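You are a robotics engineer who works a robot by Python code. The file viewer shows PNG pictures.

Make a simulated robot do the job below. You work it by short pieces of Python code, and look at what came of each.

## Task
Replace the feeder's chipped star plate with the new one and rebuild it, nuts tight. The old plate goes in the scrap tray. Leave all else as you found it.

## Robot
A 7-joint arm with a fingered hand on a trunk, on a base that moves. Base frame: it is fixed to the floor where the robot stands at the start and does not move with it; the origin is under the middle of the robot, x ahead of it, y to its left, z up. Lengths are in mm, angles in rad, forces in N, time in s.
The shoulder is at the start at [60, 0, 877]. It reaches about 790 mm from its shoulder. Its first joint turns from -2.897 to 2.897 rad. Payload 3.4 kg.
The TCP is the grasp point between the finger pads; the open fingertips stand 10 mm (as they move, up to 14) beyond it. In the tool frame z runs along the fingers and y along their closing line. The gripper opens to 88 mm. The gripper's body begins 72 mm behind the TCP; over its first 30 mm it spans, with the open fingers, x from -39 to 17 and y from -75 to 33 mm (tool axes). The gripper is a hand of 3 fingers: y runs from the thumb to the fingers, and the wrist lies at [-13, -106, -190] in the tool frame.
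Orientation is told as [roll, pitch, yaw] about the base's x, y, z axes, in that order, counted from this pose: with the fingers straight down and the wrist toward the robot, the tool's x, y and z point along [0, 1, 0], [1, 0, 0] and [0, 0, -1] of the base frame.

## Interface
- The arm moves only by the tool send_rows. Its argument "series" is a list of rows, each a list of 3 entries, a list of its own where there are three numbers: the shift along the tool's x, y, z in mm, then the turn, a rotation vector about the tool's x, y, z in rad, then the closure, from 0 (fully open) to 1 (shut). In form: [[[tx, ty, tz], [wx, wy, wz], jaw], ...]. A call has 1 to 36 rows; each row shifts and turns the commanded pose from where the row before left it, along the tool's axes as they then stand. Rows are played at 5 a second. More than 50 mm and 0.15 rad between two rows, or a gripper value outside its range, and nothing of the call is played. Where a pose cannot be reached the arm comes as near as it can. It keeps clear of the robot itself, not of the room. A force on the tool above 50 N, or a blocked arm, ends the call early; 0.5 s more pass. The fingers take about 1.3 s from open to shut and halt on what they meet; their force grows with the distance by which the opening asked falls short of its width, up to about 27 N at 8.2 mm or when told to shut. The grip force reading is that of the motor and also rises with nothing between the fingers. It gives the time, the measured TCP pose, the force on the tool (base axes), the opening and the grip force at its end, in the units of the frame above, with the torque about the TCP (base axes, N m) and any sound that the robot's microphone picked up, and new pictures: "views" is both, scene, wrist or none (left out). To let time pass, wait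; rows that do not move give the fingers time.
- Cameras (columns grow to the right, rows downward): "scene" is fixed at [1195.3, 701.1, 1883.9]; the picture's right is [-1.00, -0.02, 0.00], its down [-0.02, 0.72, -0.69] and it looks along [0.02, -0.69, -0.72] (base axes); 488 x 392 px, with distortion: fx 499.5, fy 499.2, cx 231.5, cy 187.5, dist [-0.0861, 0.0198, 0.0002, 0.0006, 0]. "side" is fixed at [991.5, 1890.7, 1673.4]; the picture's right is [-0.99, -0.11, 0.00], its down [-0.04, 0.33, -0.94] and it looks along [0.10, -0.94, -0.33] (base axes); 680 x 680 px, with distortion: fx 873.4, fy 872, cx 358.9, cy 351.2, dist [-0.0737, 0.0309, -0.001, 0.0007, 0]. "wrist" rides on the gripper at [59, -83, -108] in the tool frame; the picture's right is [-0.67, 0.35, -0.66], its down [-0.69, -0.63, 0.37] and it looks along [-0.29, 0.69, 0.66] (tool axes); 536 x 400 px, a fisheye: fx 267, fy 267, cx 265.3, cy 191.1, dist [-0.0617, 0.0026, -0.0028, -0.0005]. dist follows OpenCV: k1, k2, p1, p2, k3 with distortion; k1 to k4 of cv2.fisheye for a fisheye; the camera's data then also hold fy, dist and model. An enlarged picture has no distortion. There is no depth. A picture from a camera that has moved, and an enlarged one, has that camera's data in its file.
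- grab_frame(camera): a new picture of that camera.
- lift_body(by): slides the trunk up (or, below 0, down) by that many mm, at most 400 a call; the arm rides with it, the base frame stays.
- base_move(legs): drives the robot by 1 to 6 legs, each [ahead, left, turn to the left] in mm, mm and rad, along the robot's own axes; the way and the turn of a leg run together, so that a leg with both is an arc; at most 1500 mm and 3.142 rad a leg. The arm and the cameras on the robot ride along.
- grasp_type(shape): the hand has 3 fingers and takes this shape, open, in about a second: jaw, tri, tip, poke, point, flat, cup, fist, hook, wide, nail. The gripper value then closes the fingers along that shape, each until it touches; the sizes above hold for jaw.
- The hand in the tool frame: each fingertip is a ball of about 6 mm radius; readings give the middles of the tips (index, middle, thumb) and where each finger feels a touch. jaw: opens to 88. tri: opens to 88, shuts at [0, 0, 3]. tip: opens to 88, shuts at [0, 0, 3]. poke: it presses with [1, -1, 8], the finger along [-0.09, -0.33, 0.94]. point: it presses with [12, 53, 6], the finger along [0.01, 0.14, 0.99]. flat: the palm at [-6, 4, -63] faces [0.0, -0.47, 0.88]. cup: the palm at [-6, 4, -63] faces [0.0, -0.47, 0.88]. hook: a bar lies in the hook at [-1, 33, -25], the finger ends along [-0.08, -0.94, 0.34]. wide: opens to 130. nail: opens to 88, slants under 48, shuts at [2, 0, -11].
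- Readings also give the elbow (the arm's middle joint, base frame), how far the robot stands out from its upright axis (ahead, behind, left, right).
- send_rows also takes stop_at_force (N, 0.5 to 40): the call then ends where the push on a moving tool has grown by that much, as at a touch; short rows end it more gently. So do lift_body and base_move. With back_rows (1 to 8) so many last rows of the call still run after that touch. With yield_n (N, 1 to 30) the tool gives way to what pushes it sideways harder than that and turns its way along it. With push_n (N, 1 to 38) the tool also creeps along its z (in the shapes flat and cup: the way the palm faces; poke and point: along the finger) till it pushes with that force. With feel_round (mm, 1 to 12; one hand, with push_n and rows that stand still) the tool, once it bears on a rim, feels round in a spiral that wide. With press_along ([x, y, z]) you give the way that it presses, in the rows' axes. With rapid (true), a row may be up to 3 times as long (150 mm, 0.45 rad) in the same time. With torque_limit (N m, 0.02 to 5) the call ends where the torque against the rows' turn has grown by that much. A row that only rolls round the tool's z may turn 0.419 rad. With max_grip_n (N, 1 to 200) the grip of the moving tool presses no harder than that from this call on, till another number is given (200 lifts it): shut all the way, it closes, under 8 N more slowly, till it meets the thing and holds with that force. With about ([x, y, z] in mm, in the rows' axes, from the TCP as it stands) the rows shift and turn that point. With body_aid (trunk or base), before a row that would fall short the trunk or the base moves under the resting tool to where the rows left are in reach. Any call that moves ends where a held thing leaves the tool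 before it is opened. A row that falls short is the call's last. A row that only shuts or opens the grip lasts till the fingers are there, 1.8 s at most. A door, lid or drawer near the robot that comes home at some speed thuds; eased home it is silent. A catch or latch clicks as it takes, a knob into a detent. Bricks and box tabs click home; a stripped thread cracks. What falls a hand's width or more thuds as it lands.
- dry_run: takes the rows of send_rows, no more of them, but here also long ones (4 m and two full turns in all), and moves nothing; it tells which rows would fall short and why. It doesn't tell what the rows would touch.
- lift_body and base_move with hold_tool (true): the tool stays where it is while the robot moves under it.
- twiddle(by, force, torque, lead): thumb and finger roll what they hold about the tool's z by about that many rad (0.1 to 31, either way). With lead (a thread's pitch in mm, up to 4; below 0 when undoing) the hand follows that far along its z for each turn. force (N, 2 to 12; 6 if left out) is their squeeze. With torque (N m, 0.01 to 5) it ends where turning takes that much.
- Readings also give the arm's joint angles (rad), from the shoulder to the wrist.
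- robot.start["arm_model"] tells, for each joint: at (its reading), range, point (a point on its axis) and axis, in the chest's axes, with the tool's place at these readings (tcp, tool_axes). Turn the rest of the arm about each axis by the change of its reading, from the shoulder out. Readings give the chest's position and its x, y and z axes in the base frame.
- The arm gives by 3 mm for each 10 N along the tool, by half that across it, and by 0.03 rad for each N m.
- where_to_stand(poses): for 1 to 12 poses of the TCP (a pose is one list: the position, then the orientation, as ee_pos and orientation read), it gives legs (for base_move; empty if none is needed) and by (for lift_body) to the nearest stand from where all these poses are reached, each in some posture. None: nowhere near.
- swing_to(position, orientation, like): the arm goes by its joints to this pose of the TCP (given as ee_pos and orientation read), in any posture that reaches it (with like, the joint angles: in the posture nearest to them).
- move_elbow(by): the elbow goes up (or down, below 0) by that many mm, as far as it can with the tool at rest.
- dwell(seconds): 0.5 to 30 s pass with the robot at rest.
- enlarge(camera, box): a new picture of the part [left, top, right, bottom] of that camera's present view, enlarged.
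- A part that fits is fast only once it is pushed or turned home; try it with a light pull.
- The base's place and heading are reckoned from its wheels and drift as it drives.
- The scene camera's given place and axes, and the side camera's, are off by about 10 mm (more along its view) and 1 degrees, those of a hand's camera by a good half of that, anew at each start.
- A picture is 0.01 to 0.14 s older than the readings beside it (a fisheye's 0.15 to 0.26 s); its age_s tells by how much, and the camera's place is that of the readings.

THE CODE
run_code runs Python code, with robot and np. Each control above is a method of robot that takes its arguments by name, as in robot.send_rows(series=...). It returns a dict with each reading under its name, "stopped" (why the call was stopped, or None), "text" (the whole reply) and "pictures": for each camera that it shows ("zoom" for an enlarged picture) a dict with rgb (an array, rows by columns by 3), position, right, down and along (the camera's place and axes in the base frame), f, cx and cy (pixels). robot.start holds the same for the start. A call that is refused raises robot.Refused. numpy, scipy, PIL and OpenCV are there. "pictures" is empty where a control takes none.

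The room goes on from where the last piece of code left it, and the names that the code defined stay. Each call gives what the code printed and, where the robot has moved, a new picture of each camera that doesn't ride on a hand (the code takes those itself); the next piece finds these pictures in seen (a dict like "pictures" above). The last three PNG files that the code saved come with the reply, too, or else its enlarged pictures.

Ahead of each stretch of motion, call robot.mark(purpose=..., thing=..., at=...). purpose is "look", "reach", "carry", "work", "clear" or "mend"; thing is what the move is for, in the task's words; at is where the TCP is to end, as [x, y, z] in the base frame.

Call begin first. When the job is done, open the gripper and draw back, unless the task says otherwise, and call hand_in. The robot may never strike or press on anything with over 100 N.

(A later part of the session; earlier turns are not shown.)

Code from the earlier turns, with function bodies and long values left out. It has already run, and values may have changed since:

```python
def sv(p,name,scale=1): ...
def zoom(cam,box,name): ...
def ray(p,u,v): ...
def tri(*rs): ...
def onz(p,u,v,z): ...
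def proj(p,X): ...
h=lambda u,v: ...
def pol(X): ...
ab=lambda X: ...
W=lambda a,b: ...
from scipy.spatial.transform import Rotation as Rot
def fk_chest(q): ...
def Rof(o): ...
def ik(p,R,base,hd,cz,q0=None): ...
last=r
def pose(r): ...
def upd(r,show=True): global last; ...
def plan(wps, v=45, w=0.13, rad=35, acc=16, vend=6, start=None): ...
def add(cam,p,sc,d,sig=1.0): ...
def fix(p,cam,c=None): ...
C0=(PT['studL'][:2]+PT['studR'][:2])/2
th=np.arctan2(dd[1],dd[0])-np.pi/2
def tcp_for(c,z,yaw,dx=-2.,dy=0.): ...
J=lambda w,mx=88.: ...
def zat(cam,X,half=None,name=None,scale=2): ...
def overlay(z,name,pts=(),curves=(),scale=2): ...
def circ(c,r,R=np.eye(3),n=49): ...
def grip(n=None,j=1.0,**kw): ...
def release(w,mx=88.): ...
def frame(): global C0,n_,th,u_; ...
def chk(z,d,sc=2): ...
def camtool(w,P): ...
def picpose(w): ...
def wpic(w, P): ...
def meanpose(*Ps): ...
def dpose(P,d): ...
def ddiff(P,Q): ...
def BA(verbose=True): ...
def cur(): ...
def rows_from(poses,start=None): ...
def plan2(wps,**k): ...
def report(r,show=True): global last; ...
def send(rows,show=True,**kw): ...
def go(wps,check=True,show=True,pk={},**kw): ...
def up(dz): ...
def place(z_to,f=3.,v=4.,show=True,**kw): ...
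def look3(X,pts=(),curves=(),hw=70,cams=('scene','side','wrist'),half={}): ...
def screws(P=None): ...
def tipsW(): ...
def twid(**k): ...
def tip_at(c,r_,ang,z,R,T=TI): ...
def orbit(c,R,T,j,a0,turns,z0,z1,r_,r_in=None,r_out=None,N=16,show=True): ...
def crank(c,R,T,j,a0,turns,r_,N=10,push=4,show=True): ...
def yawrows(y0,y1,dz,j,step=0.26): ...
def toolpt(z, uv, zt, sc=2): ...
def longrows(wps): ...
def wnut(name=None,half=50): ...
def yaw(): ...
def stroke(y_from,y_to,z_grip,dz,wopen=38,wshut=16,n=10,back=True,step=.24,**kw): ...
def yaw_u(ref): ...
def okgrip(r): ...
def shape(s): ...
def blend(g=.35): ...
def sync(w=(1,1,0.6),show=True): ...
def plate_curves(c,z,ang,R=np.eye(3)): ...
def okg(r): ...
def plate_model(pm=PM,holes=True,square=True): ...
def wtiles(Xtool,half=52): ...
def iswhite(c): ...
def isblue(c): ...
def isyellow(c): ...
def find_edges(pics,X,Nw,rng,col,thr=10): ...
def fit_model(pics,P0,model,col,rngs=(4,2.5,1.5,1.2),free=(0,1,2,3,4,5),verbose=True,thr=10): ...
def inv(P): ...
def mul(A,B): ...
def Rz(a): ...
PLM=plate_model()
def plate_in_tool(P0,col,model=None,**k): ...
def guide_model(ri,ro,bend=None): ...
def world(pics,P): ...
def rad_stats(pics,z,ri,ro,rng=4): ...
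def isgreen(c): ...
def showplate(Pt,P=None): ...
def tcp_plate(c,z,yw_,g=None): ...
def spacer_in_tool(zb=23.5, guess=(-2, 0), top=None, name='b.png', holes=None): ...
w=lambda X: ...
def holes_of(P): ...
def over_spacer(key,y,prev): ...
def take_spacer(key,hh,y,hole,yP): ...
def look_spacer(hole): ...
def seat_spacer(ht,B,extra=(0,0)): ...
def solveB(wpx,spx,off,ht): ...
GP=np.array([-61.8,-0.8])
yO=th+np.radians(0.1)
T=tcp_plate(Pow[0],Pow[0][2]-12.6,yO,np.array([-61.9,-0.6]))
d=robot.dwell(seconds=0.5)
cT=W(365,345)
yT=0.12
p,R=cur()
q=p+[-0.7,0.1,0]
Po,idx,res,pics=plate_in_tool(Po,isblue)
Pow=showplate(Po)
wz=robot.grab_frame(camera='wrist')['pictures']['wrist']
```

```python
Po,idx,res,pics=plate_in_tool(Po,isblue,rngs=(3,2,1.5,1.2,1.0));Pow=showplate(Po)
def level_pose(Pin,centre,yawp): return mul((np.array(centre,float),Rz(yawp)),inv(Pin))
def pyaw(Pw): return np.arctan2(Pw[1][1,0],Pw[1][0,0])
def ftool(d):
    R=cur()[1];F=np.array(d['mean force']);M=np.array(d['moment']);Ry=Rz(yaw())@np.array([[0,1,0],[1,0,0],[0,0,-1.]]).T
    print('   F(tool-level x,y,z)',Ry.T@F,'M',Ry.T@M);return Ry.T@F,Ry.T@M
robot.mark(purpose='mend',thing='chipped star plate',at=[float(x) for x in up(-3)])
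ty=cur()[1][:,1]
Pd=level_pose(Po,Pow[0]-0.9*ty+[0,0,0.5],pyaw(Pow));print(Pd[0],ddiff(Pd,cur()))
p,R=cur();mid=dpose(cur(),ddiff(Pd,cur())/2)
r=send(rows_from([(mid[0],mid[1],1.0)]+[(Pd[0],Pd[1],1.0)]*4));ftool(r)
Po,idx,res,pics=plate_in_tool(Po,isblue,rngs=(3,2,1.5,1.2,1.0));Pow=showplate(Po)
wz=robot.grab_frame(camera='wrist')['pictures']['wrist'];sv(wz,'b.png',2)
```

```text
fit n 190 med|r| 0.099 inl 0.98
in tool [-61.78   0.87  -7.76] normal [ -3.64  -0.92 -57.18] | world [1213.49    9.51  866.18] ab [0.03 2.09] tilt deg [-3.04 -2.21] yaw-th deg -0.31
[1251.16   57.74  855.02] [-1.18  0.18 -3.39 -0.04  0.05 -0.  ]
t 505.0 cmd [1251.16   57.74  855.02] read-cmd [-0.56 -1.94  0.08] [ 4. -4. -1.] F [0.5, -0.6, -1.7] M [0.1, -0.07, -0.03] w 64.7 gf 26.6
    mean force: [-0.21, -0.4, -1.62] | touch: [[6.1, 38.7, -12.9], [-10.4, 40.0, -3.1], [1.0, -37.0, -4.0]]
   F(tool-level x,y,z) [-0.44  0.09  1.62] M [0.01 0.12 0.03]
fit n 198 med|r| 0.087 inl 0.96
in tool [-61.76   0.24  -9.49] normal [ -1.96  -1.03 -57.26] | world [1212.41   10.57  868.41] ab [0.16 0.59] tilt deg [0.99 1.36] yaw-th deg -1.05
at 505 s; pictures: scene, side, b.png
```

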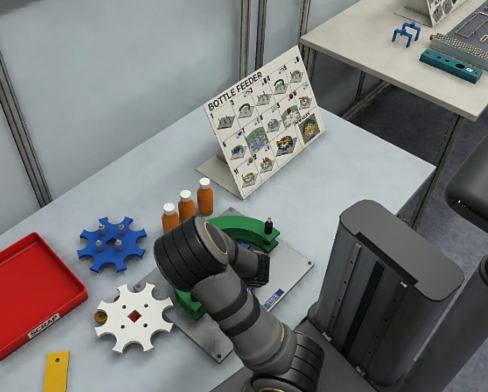

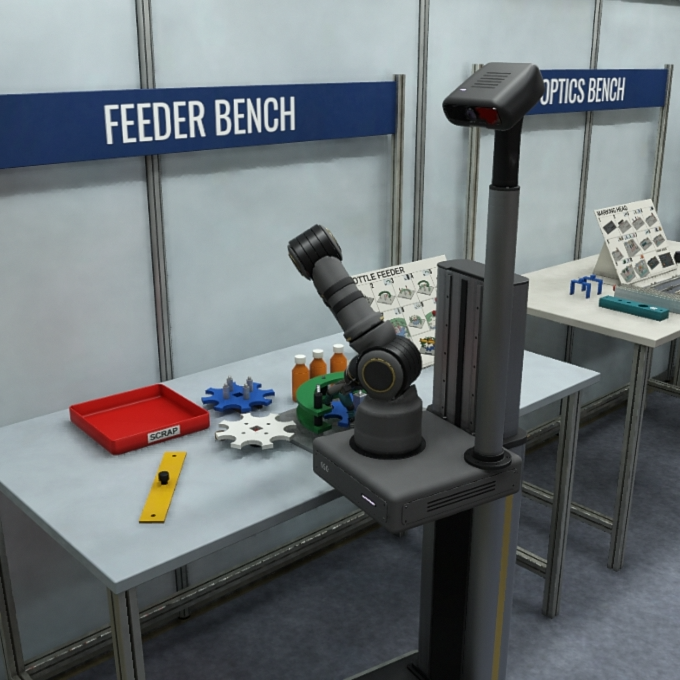

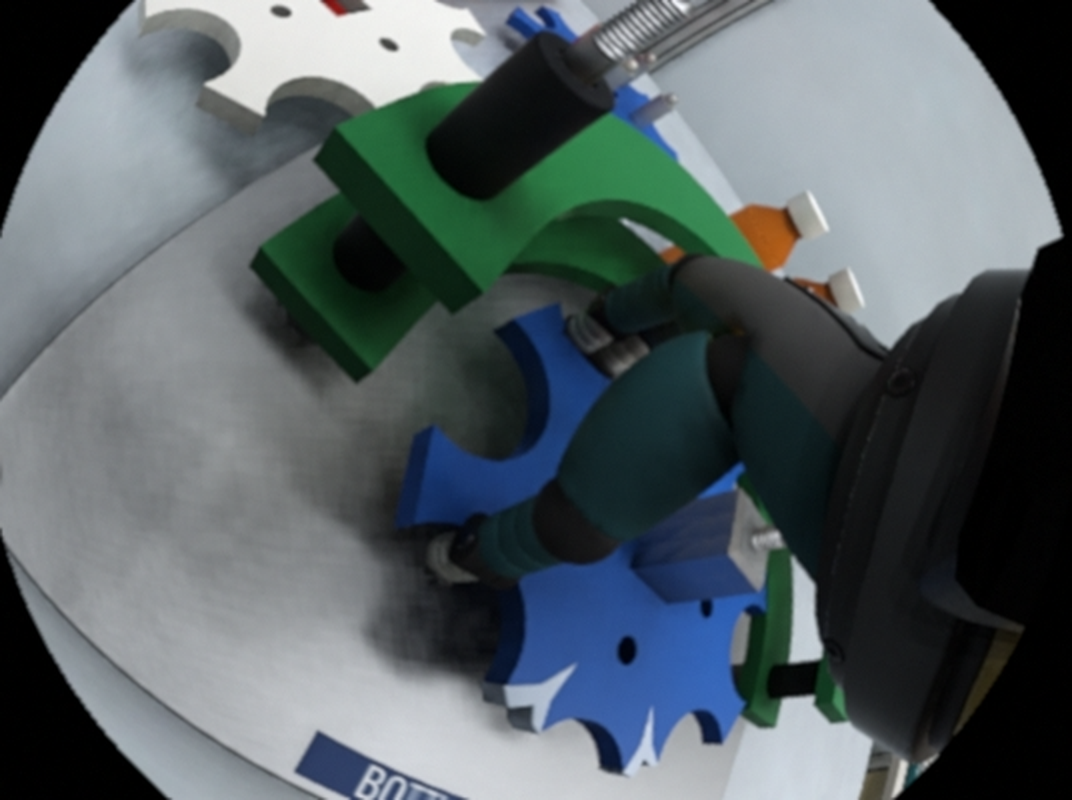

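```python
robot.mark(purpose='carry',thing='chipped star plate',at=[float(x) for x in tcp_plate(cT,838,yT,GP)])
p,R=cur()
r=send(rows_from([(p+[0,0,dz],R,1.0) for dz in np.arange(1,15)*3.6]),stop_at_force=3)
Po,idx,res,pics=plate_in_tool(Po,isblue,rngs=(4,3,2,1.5,1.2,1.0));Pow=showplate(Po)
wz=robot.grab_frame(camera='wrist')['pictures']['wrist'];sv(wz,'b.png',2)
```

```text
t 508.3 cmd [1251.16   57.74  905.42] read-cmd [-0.96 -0.24  0.38] [ 4. -4. -1.] F [-0.1, -0.2, -2.1] M [0.07, -0.02, 0.0] w 64.8 gf 27.0
    touch: [[5.1, 39.6, -12.8], [-9.9, 39.5, -3.0], [0.7, -37.5, -4.4]]
fit n 244 med|r| 0.093 inl 0.96
in tool [-61.61   0.06  -9.83] normal [ -1.83  -1.31 -57.26] | world [1212.39   10.82  919.14] ab [0.33 0.41] tilt deg [0.86 1.64] yaw-th deg -1.1
at 508 s; pictures: scene, side, b.png
```

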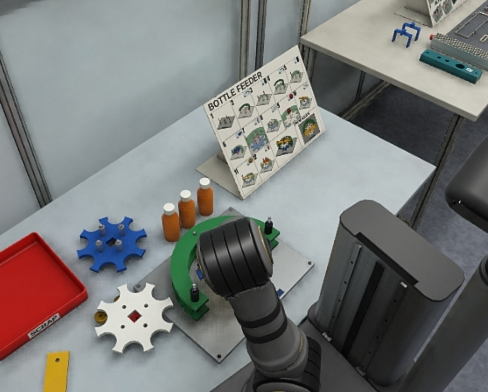

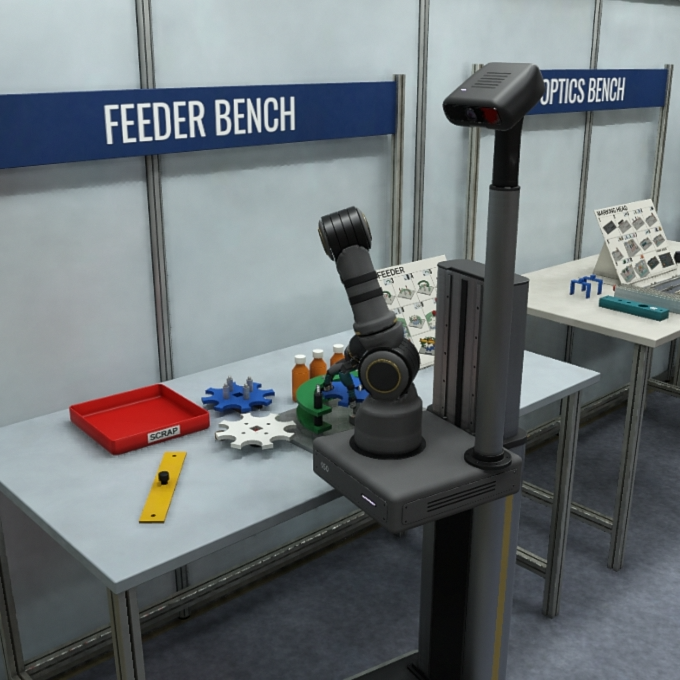

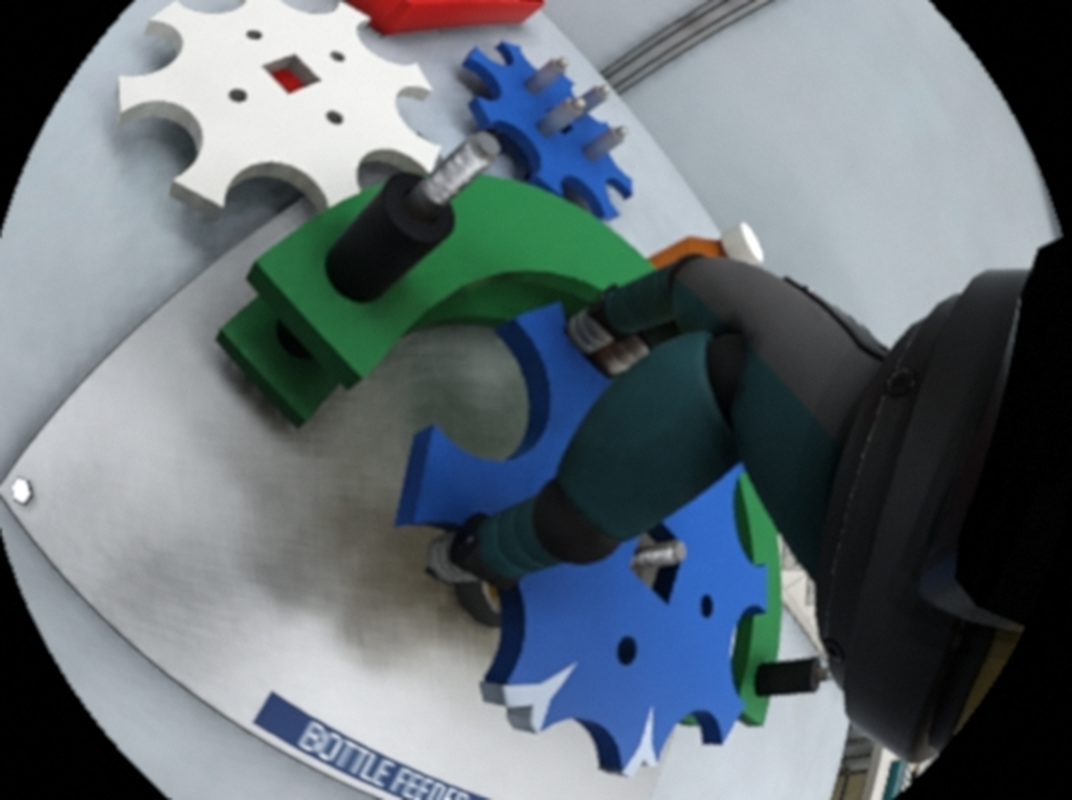

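```python
p,R=cur()
# tool turned so that the plate's far edge meets the tray floor together with the fingertips
RT=Rof([0,0,yT])@Rot.from_rotvec([0,np.radians(1.8),0]).as_matrix()
print('plate normal then',(RT@Po[1])[:,2]*57.3,'far-side dir',RT[:,0]*-1)
TT=np.r_[cT[:2],0]-RT@np.r_[Po[0][:2],0];print(TT,ab(TT))
r=go([(np.r_[p[:2],995],R,1.0),(np.r_[TT[:2],985],RT,1.0),(np.r_[TT[:2],885],RT,1.0)],pk=dict(v=32,rad=24))
print(last['joint angles'])
Po,idx,res,pics=plate_in_tool(Po,isblue,rngs=(4,3,2,1.5,1.2,1.0));Pow=showplate(Po)
wz=robot.grab_frame(camera='wrist')['pictures']['wrist'];sv(wz,'b.png',2)
z2=zat('side',np.r_[cT[:2],860],half=90,name='a.png',scale=1)
z1=zat('scene',np.r_[C0[:2],860],half=60,name='c.png',scale=2)
```

```text
plate normal then [-0.87 -3.76 57.17] far-side dir [ 0.12 -0.99 -0.03]
[1703.2   130.93    1.94] [407.16 300.11]
t 513.9 cmd [1703.2   130.93  885.  ] read-cmd [-3.    1.37  1.  ] [-2.  1.  2.] F [-0.1, 0.5, -1.2] M [0.04, 0.04, -0.03] w 64.4 gf 27.4
    touch: [[5.6, 39.5, -14.1], [-9.7, 40.4, -3.9], [1.5, -37.1, -3.9]]
[1.056, 1.145, -0.255, 0.899, -2.225, -0.733, 2.035]
fit n 246 med|r| 0.088 inl 0.96
in tool [-61.03  -0.95 -10.88] normal [ -1.12  -1.93 -57.26] | world [1709.61   69.92  893.96] ab [364.43 344.14] tilt deg [-1.57 -3.13] yaw-th deg 44.58
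at 514 s; pictures: scene, side, b.png, a.png, c.png
```

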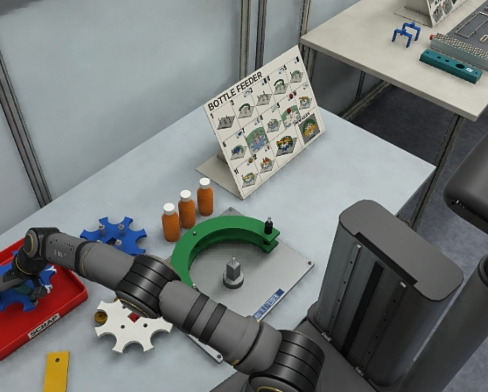

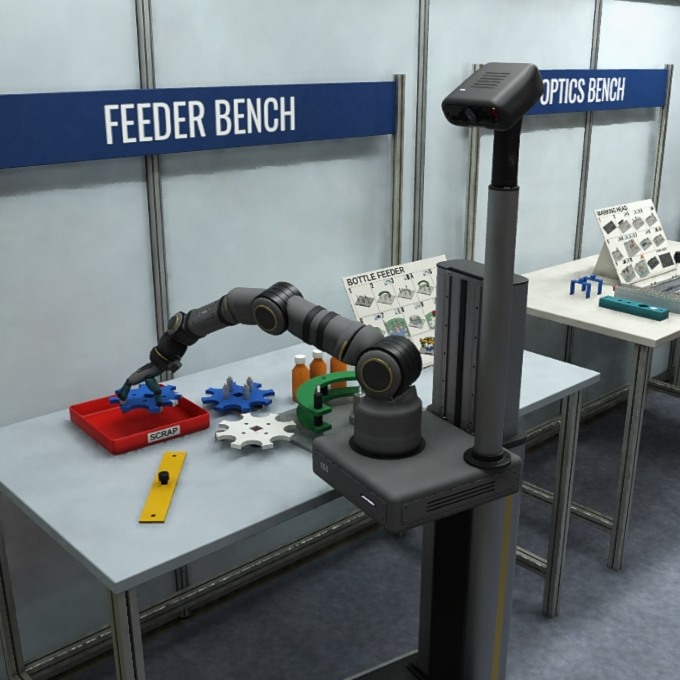

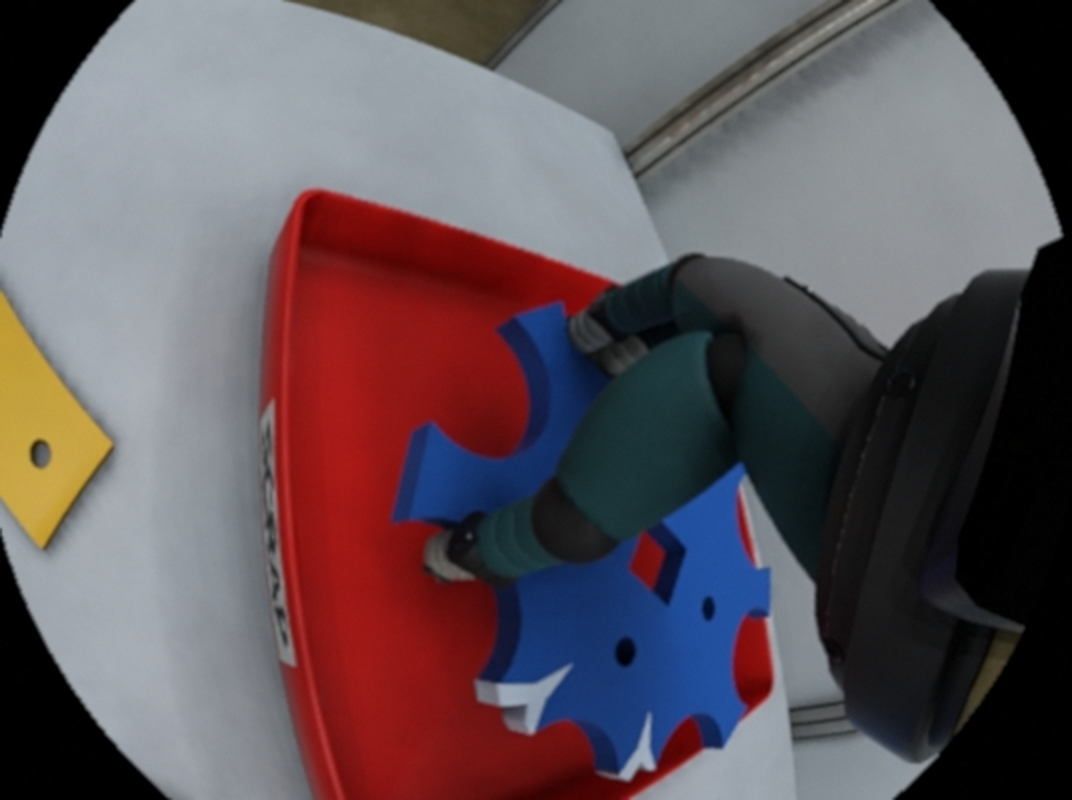

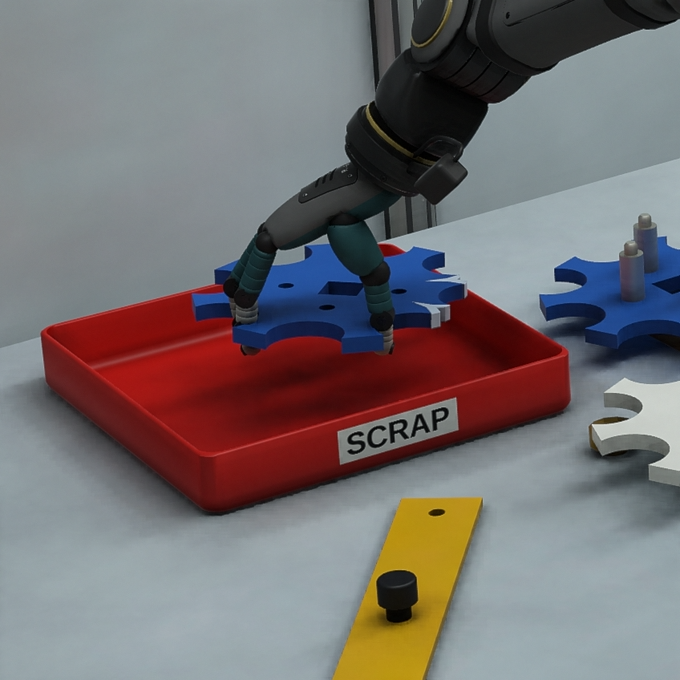

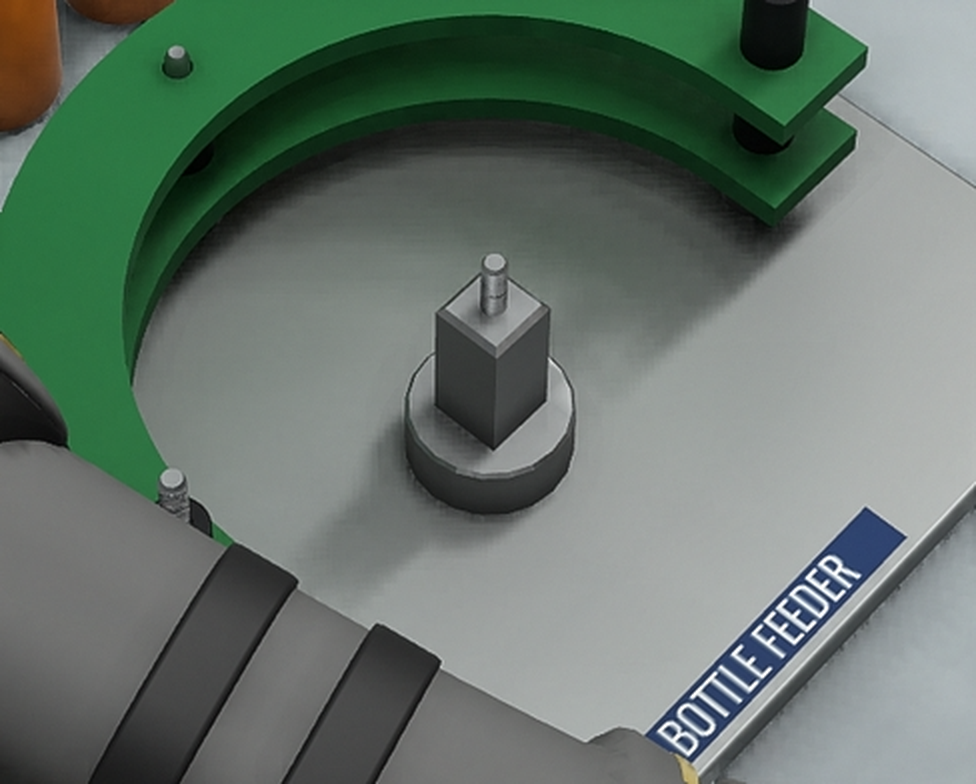

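```python
for px in [(45,330),(207,456),(566,347),(390,245)]: print(ab(onz(fix(z2,'side'),*px,860)),ab(onz(fix(z2,'side'),*px,868)))
p,R=cur()
r=send(rows_from([(np.r_[p[:2],z_],R,1.0) for z_ in (879,870,861,853,847)]),False)
r=place(830,f=2.5,v=3)
Po,idx,res,pics=plate_in_tool(Po,isblue,rngs=(4,3,2,1.5,1.2,1.0));Pow=showplate(Po)
z2=zat('side',np.r_[cT[:2],860],half=90,name='a.png',scale=1)
```

```text
[497.01 485.85] [504.98 467.54]
[513.12 244.33] [520.93 228.39]
[266.7  238.09] [276.93 222.21]
[255.62 467.32] [265.96 449.19]
t 517.3 cmd [1703.2   130.93  834.11] read-cmd [-0.3   0.97 -0.01] [-1. -0.  2.] F [0.3, -0.1, -0.8] M [0.07, -0.01, -0.01] w 63.8 gf 27.1
    touch: [[7.2, 39.1, -14.3], [-10.3, 40.5, -3.4], [0.0, -36.7, -4.2]] | stopped in row 6: the force on the tool changed by as much as was asked; the commanded pose now lies on the row's line, as far along as the tool got
fit n 237 med|r| 0.099 inl 0.96
in tool [-61.14   0.02 -12.3 ] normal [  0.02  -2.08 -57.26] | world [1710.59   69.88  844.48] ab [365.03 344.91] tilt deg [-1.85 -2.01] yaw-th deg 45.61
at 517 s; pictures: scene, side, a.png
```

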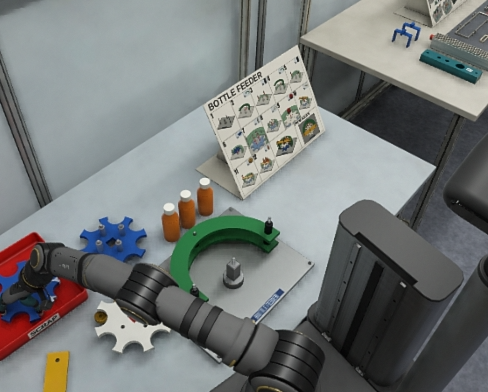

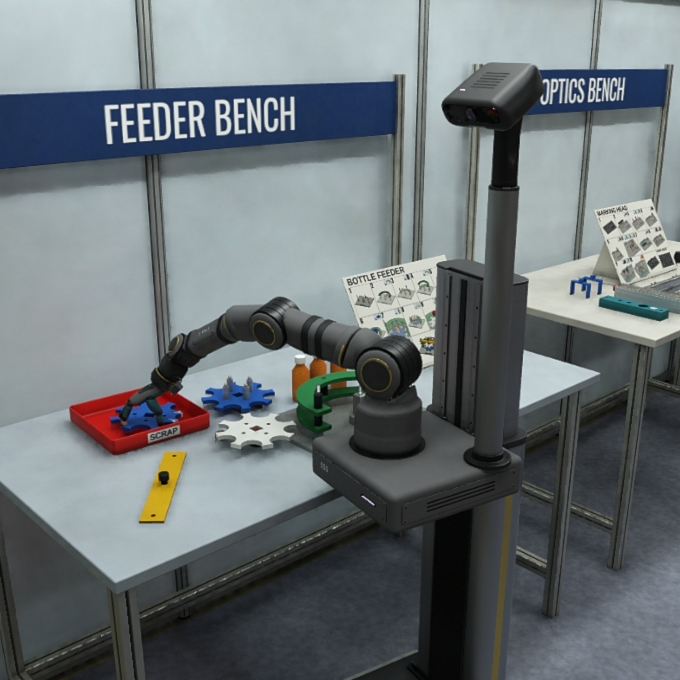

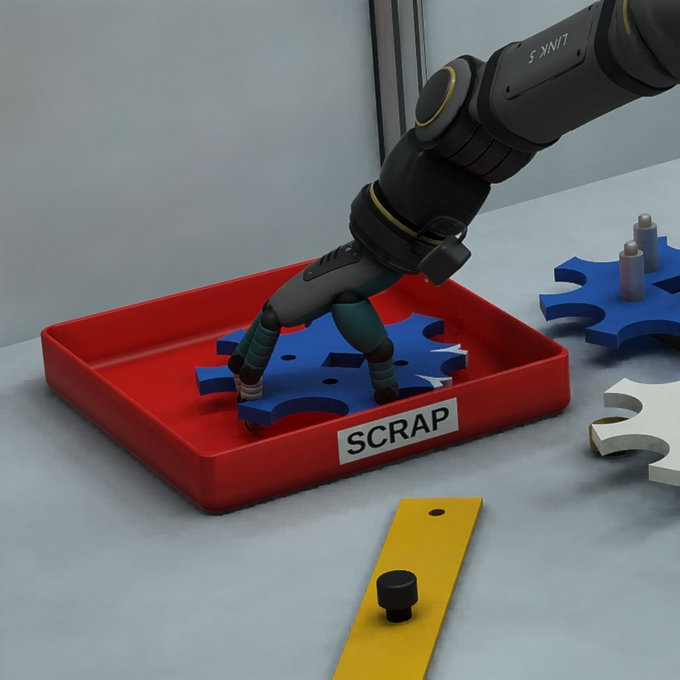

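```python
robot.mark(purpose='clear',thing='chipped star plate',at=[float(x) for x in up(60)])
r=send([[[0,0,0],[0,0,0],0.24],[[0,0,0],[0,0,0],0.2],[[0,0,0],[0,0,0],0.16],[[0,0,0],[0,0,0],0.12],[[0,0,0],[0,0,0],0.06],[[0,0,-1],[0,0,0],0.0],[[0,0,-1],[0,0,0],0.0]])
z3=zat('side',np.r_[cT[:2],850],half=60,name='c.png',scale=1)
cN=np.array([1531.0,-82.5,846.3]);aN=th+np.radians(-1.0)
yN=aN+np.radians(44.5);TN=tcp_plate(cN,834,yN,GP);RN=Rof([0,0,yN])
tips=[TN+RN@np.array(t) for t in ([5,49,2],[-9,50,3],[0,-50,1],[0,-41,2],[-9,40,4])]
z2=zat('side',cN+[0,0,-8],half=40);overlay(z2,'a.png',[],[circ(np.r_[t[:2],821.3],6) for t in tips])
z1=zat('scene',cN,half=41);overlay(z1,'b.png',[],[circ(np.r_[t[:2],821.3],6) for t in tips])
```

```text
t 524.9 cmd [1703.21  130.87  836.11] read-cmd [-1.61  2.63 -0.01] [-2.  1.  2.] F [-0.5, 0.4, 0.7] M [0.01, 0.01, 0.01] w 78.3 gf 0.0
at 527 s; pictures: scene, side, c.png, a.png, b.png
```

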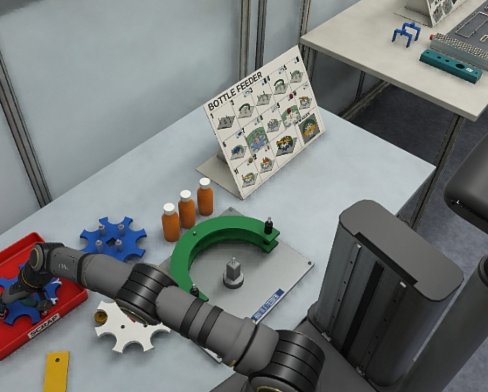

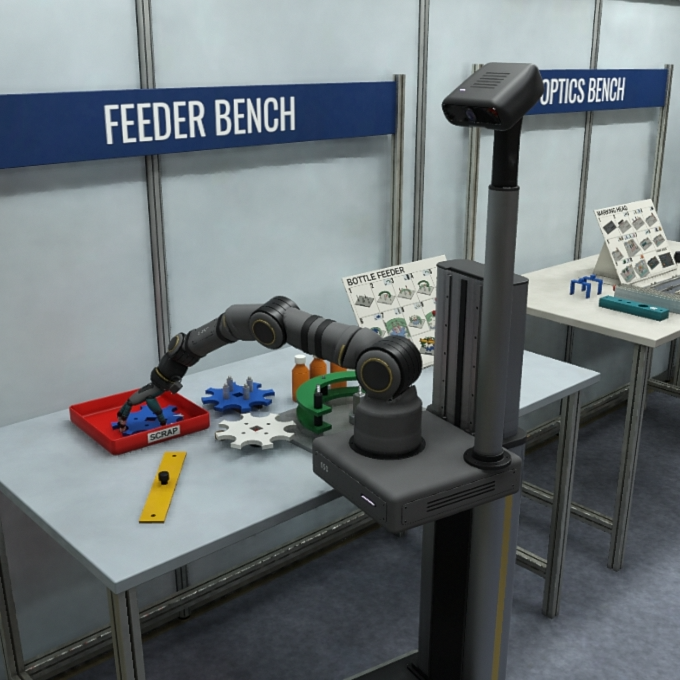

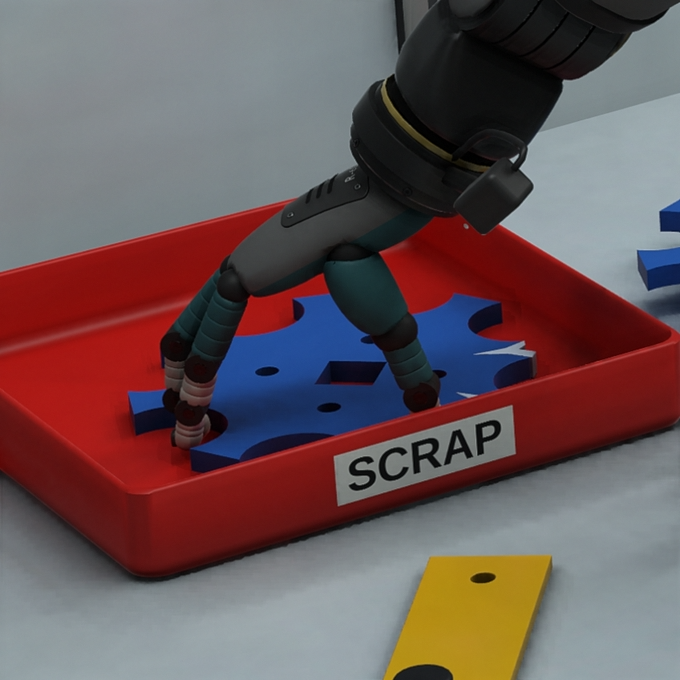

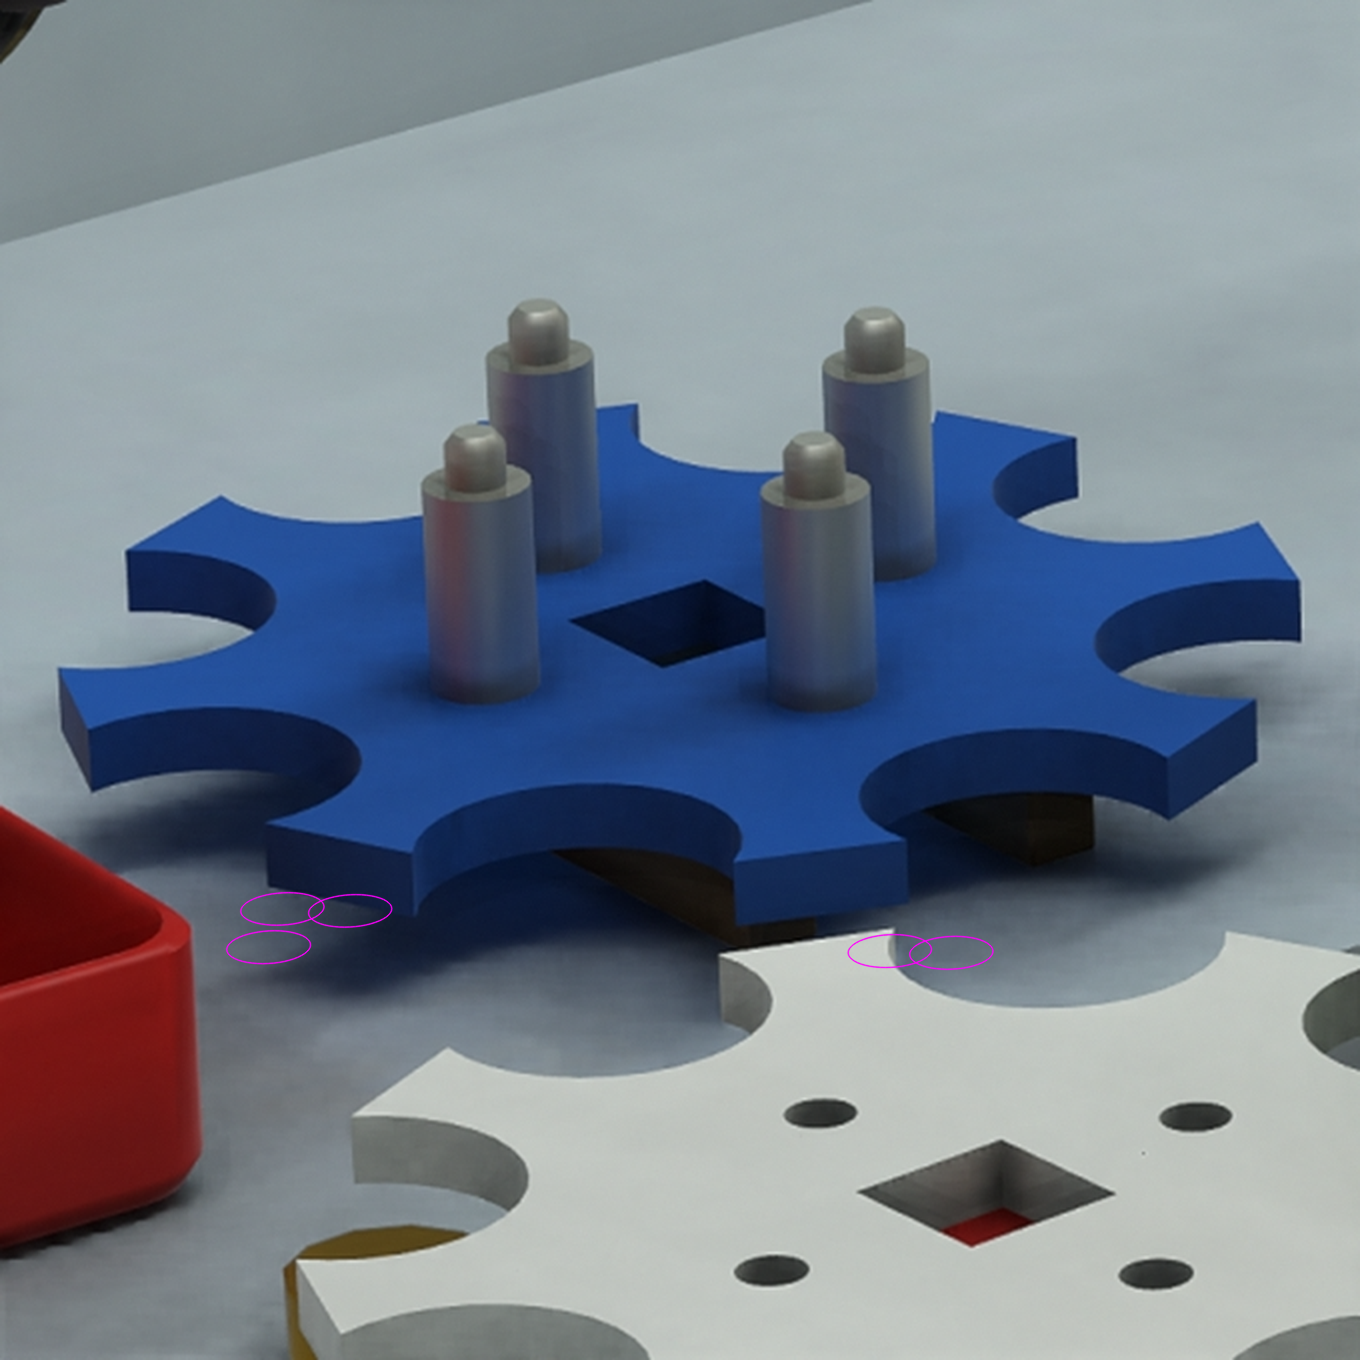

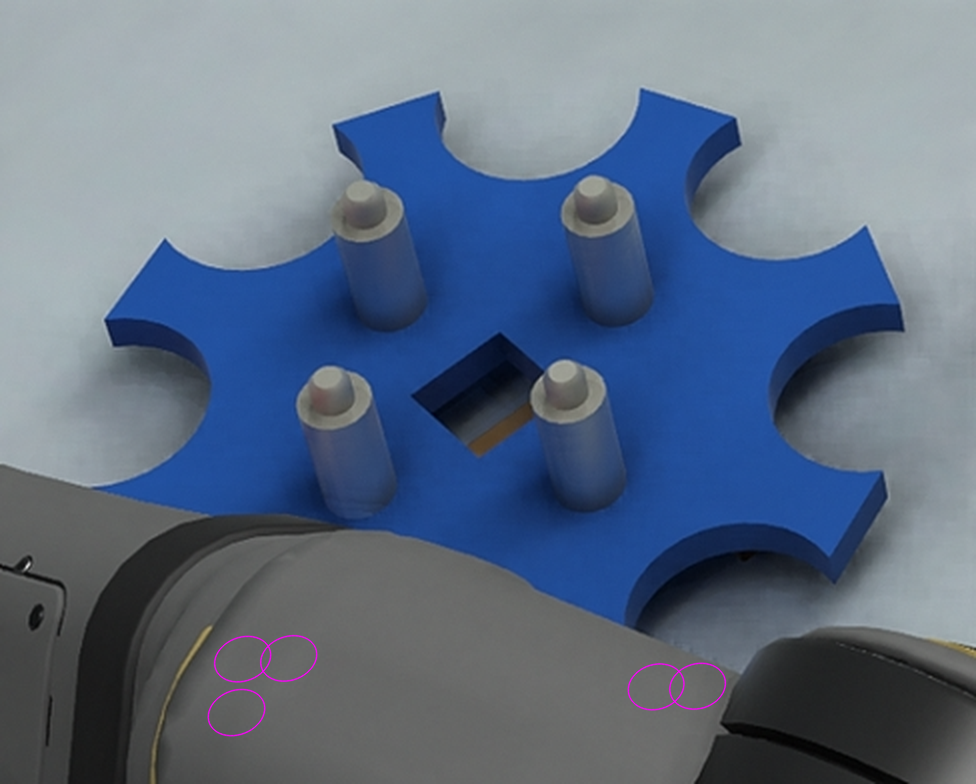

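```python
print('batten end',ab(onz(fix(z2,'side'),*h(815,946),821.3))-ab(cN),ab(onz(fix(z2,'side'),*h(1035,866),821.3))-ab(cN),ab(onz(fix(z2,'side'),*h(1093,848),821.3))-ab(cN),'thumb',ab(tips[3])-ab(cN))
sync();p,R=cur()
robot.mark(purpose='reach',thing='new star plate',at=[float(x) for x in TN])
r=go([(np.r_[p[:2],905],R,0.0),(np.r_[TN[:2],905],yN,0.0),(np.r_[TN[:2],859],yN,0.0)],pk=dict(v=40,rad=24))
print(last['joint angles'])
Pq,idx,res,pics=plate_in_tool(mul(inv(cur()),(cN,Rz(aN))),isblue);Pqw=showplate(Pq)
z2=zat('side',cN+[0,0,10],half=48,name='a.png',scale=2)
wz=robot.grab_frame(camera='wrist')['pictures']['wrist'];sv(wz,'b.png',2)
```

```text
batten end [ 24.12 -63.1 ] [-17.33 -60.91] [-27.74 -61.26] thumb [ 17.16 -71.7 ]
sync [-1.61  2.63 -0.01 -1.53  0.82  2.  ] [-0.52  2.49  0.2  -0.71  1.38  1.72]
t 532.1 cmd [1527.89  -20.77  859.  ] read-cmd [-1.29 -0.33 -0.2 ] [ 3. -6.  5.] F [0.0, 0.1, -0.2] M [0.0, 0.0, 0.0] w 78.3 gf 0.1
[1.47, 1.002, -0.215, 1.262, -2.039, -0.787, 1.435]
fit n 207 med|r| 0.153 inl 0.85
in tool [-60.3    1.03  12.06] normal [  0.14   0.59 -57.3 ] | world [1532.73  -80.88  846.94] ab [135.31 305.06] tilt deg [0.58 0.18] yaw-th deg -1.16
at 535 s; pictures: scene, side, a.png, b.png
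```

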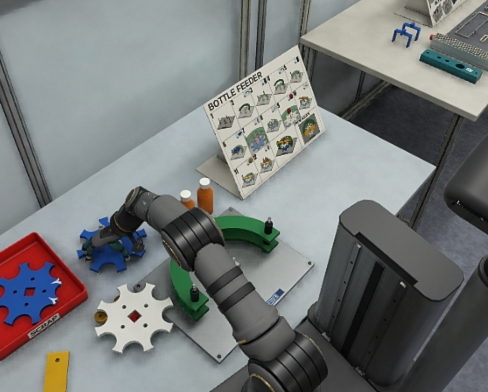

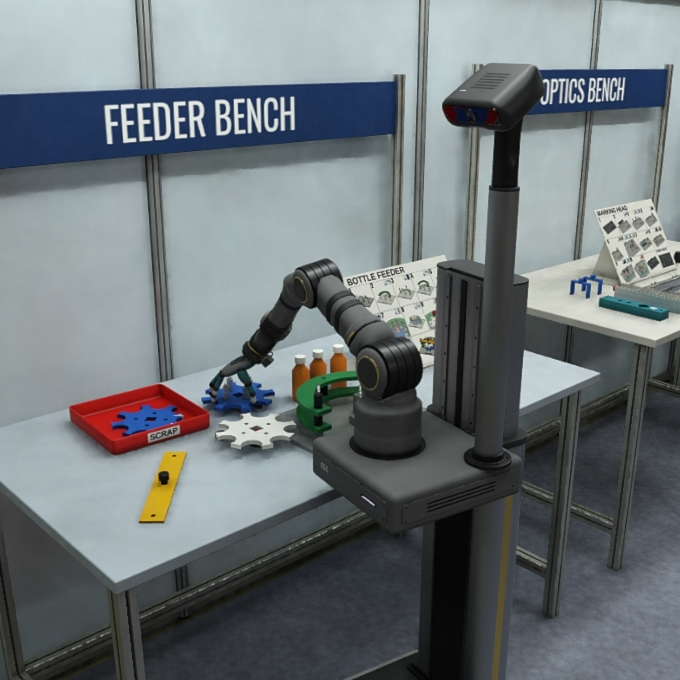

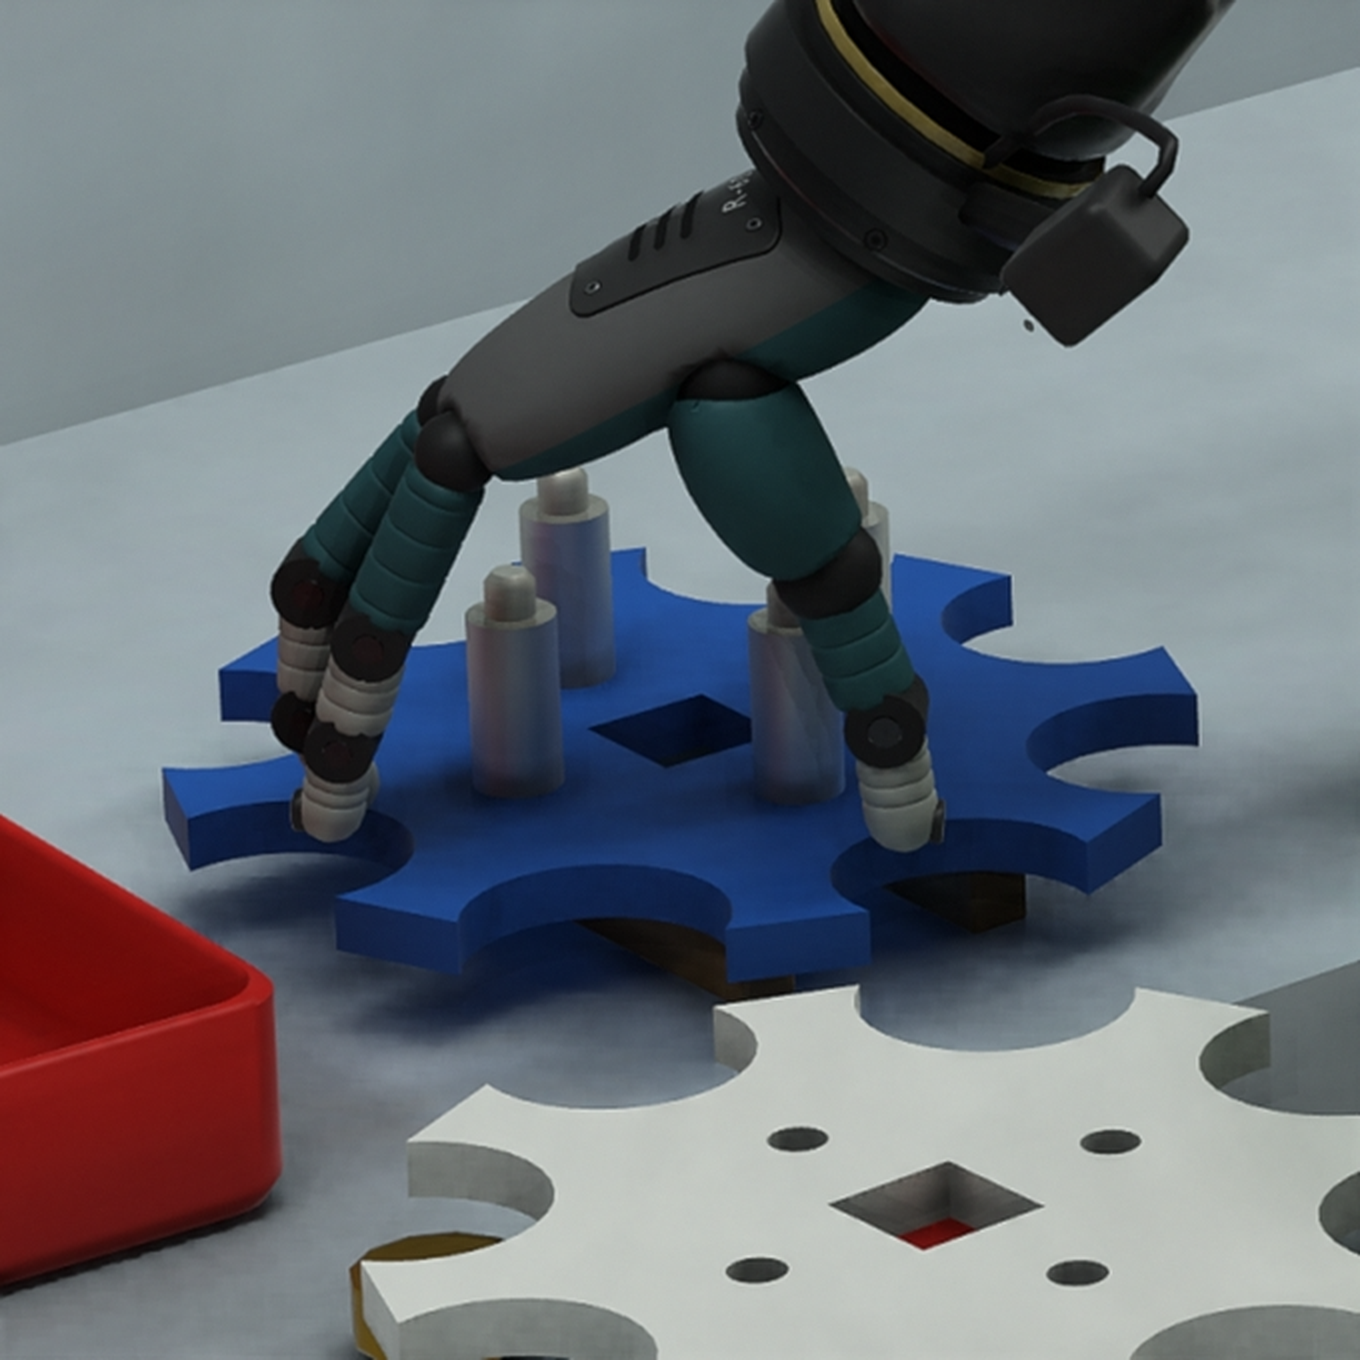

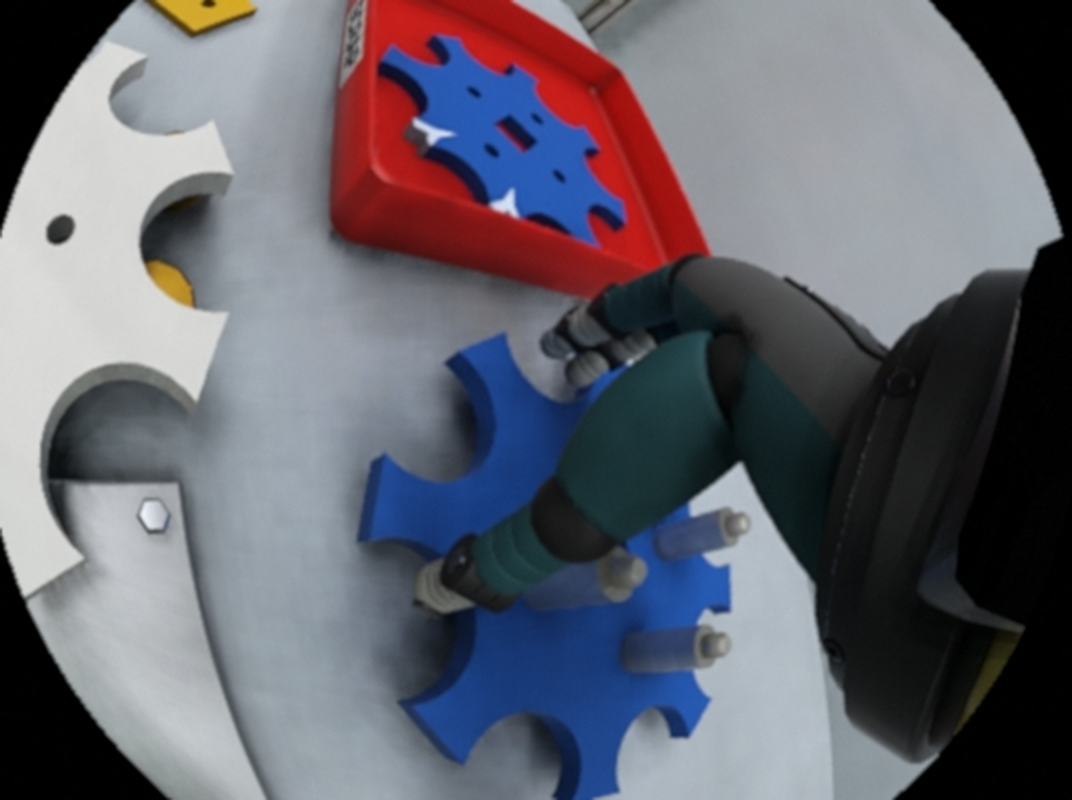

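```python
M_,N_=PLM[:2];rr=np.linalg.norm(M_[:,:2],axis=1);print(len(PLM),len(M_),np.histogram(rr,[0,20,45,100])[0],np.unique(M_[:,2]))
keep=(rr>55)|(rr<20);PLO=(M_[keep],N_[keep])
Pq,idx,res,pics=plate_in_tool(Pq,isblue,model=PLO,rngs=(2.5,1.5,1.2,1.0));Pqw=showplate(Pq)
T=tcp_plate(Pqw[0],Pqw[0][2]-11.5,yN,np.array([-61.8,-0.6]));print(T)
p,R=cur()
r=send(rows_from([(np.r_[T[:2],z_],RN,0.0) for z_ in np.linspace(p[2],T[2],7)[1:]]),stop_at_force=2.5)
Pq,idx,res,pics=plate_in_tool(mul(inv(cur()),Pqw),isblue,model=PLO,rngs=(3,2.5,1.5,1.2,1.0));Pqw=showplate(Pq)
z2=zat('side',cN+[0,0,0],half=40,name='a.png',scale=2)
```

```text
3 300 [ 36  48 216] [0.]
fit n 249 med|r| 0.124 inl 0.95
in tool [-60.29   1.04  12.06] normal [  0.17   0.6  -57.3 ] | world [1532.75  -80.88  846.94] ab [135.32 305.07] tilt deg [0.58 0.2 ] yaw-th deg -1.15
[1529.43  -19.17  835.44]
t 539.7 cmd [1529.43  -19.17  835.44] read-cmd [-0.63 -1.33 -0.54] [ 4. -7.  3.] F [1.2, 0.5, -0.2] M [0.0, 0.01, 0.0] w 78.3 gf 0.0
fit n 257 med|r| 0.119 inl 0.96
in tool [-61.32  -1.15 -10.92] normal [  0.23   0.54 -57.3 ] | world [1532.16  -80.44  846.36] ab [135.28 304.34] tilt deg [0.52 0.26] yaw-th deg -1.22
at 541 s; pictures: scene, side, a.png
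```

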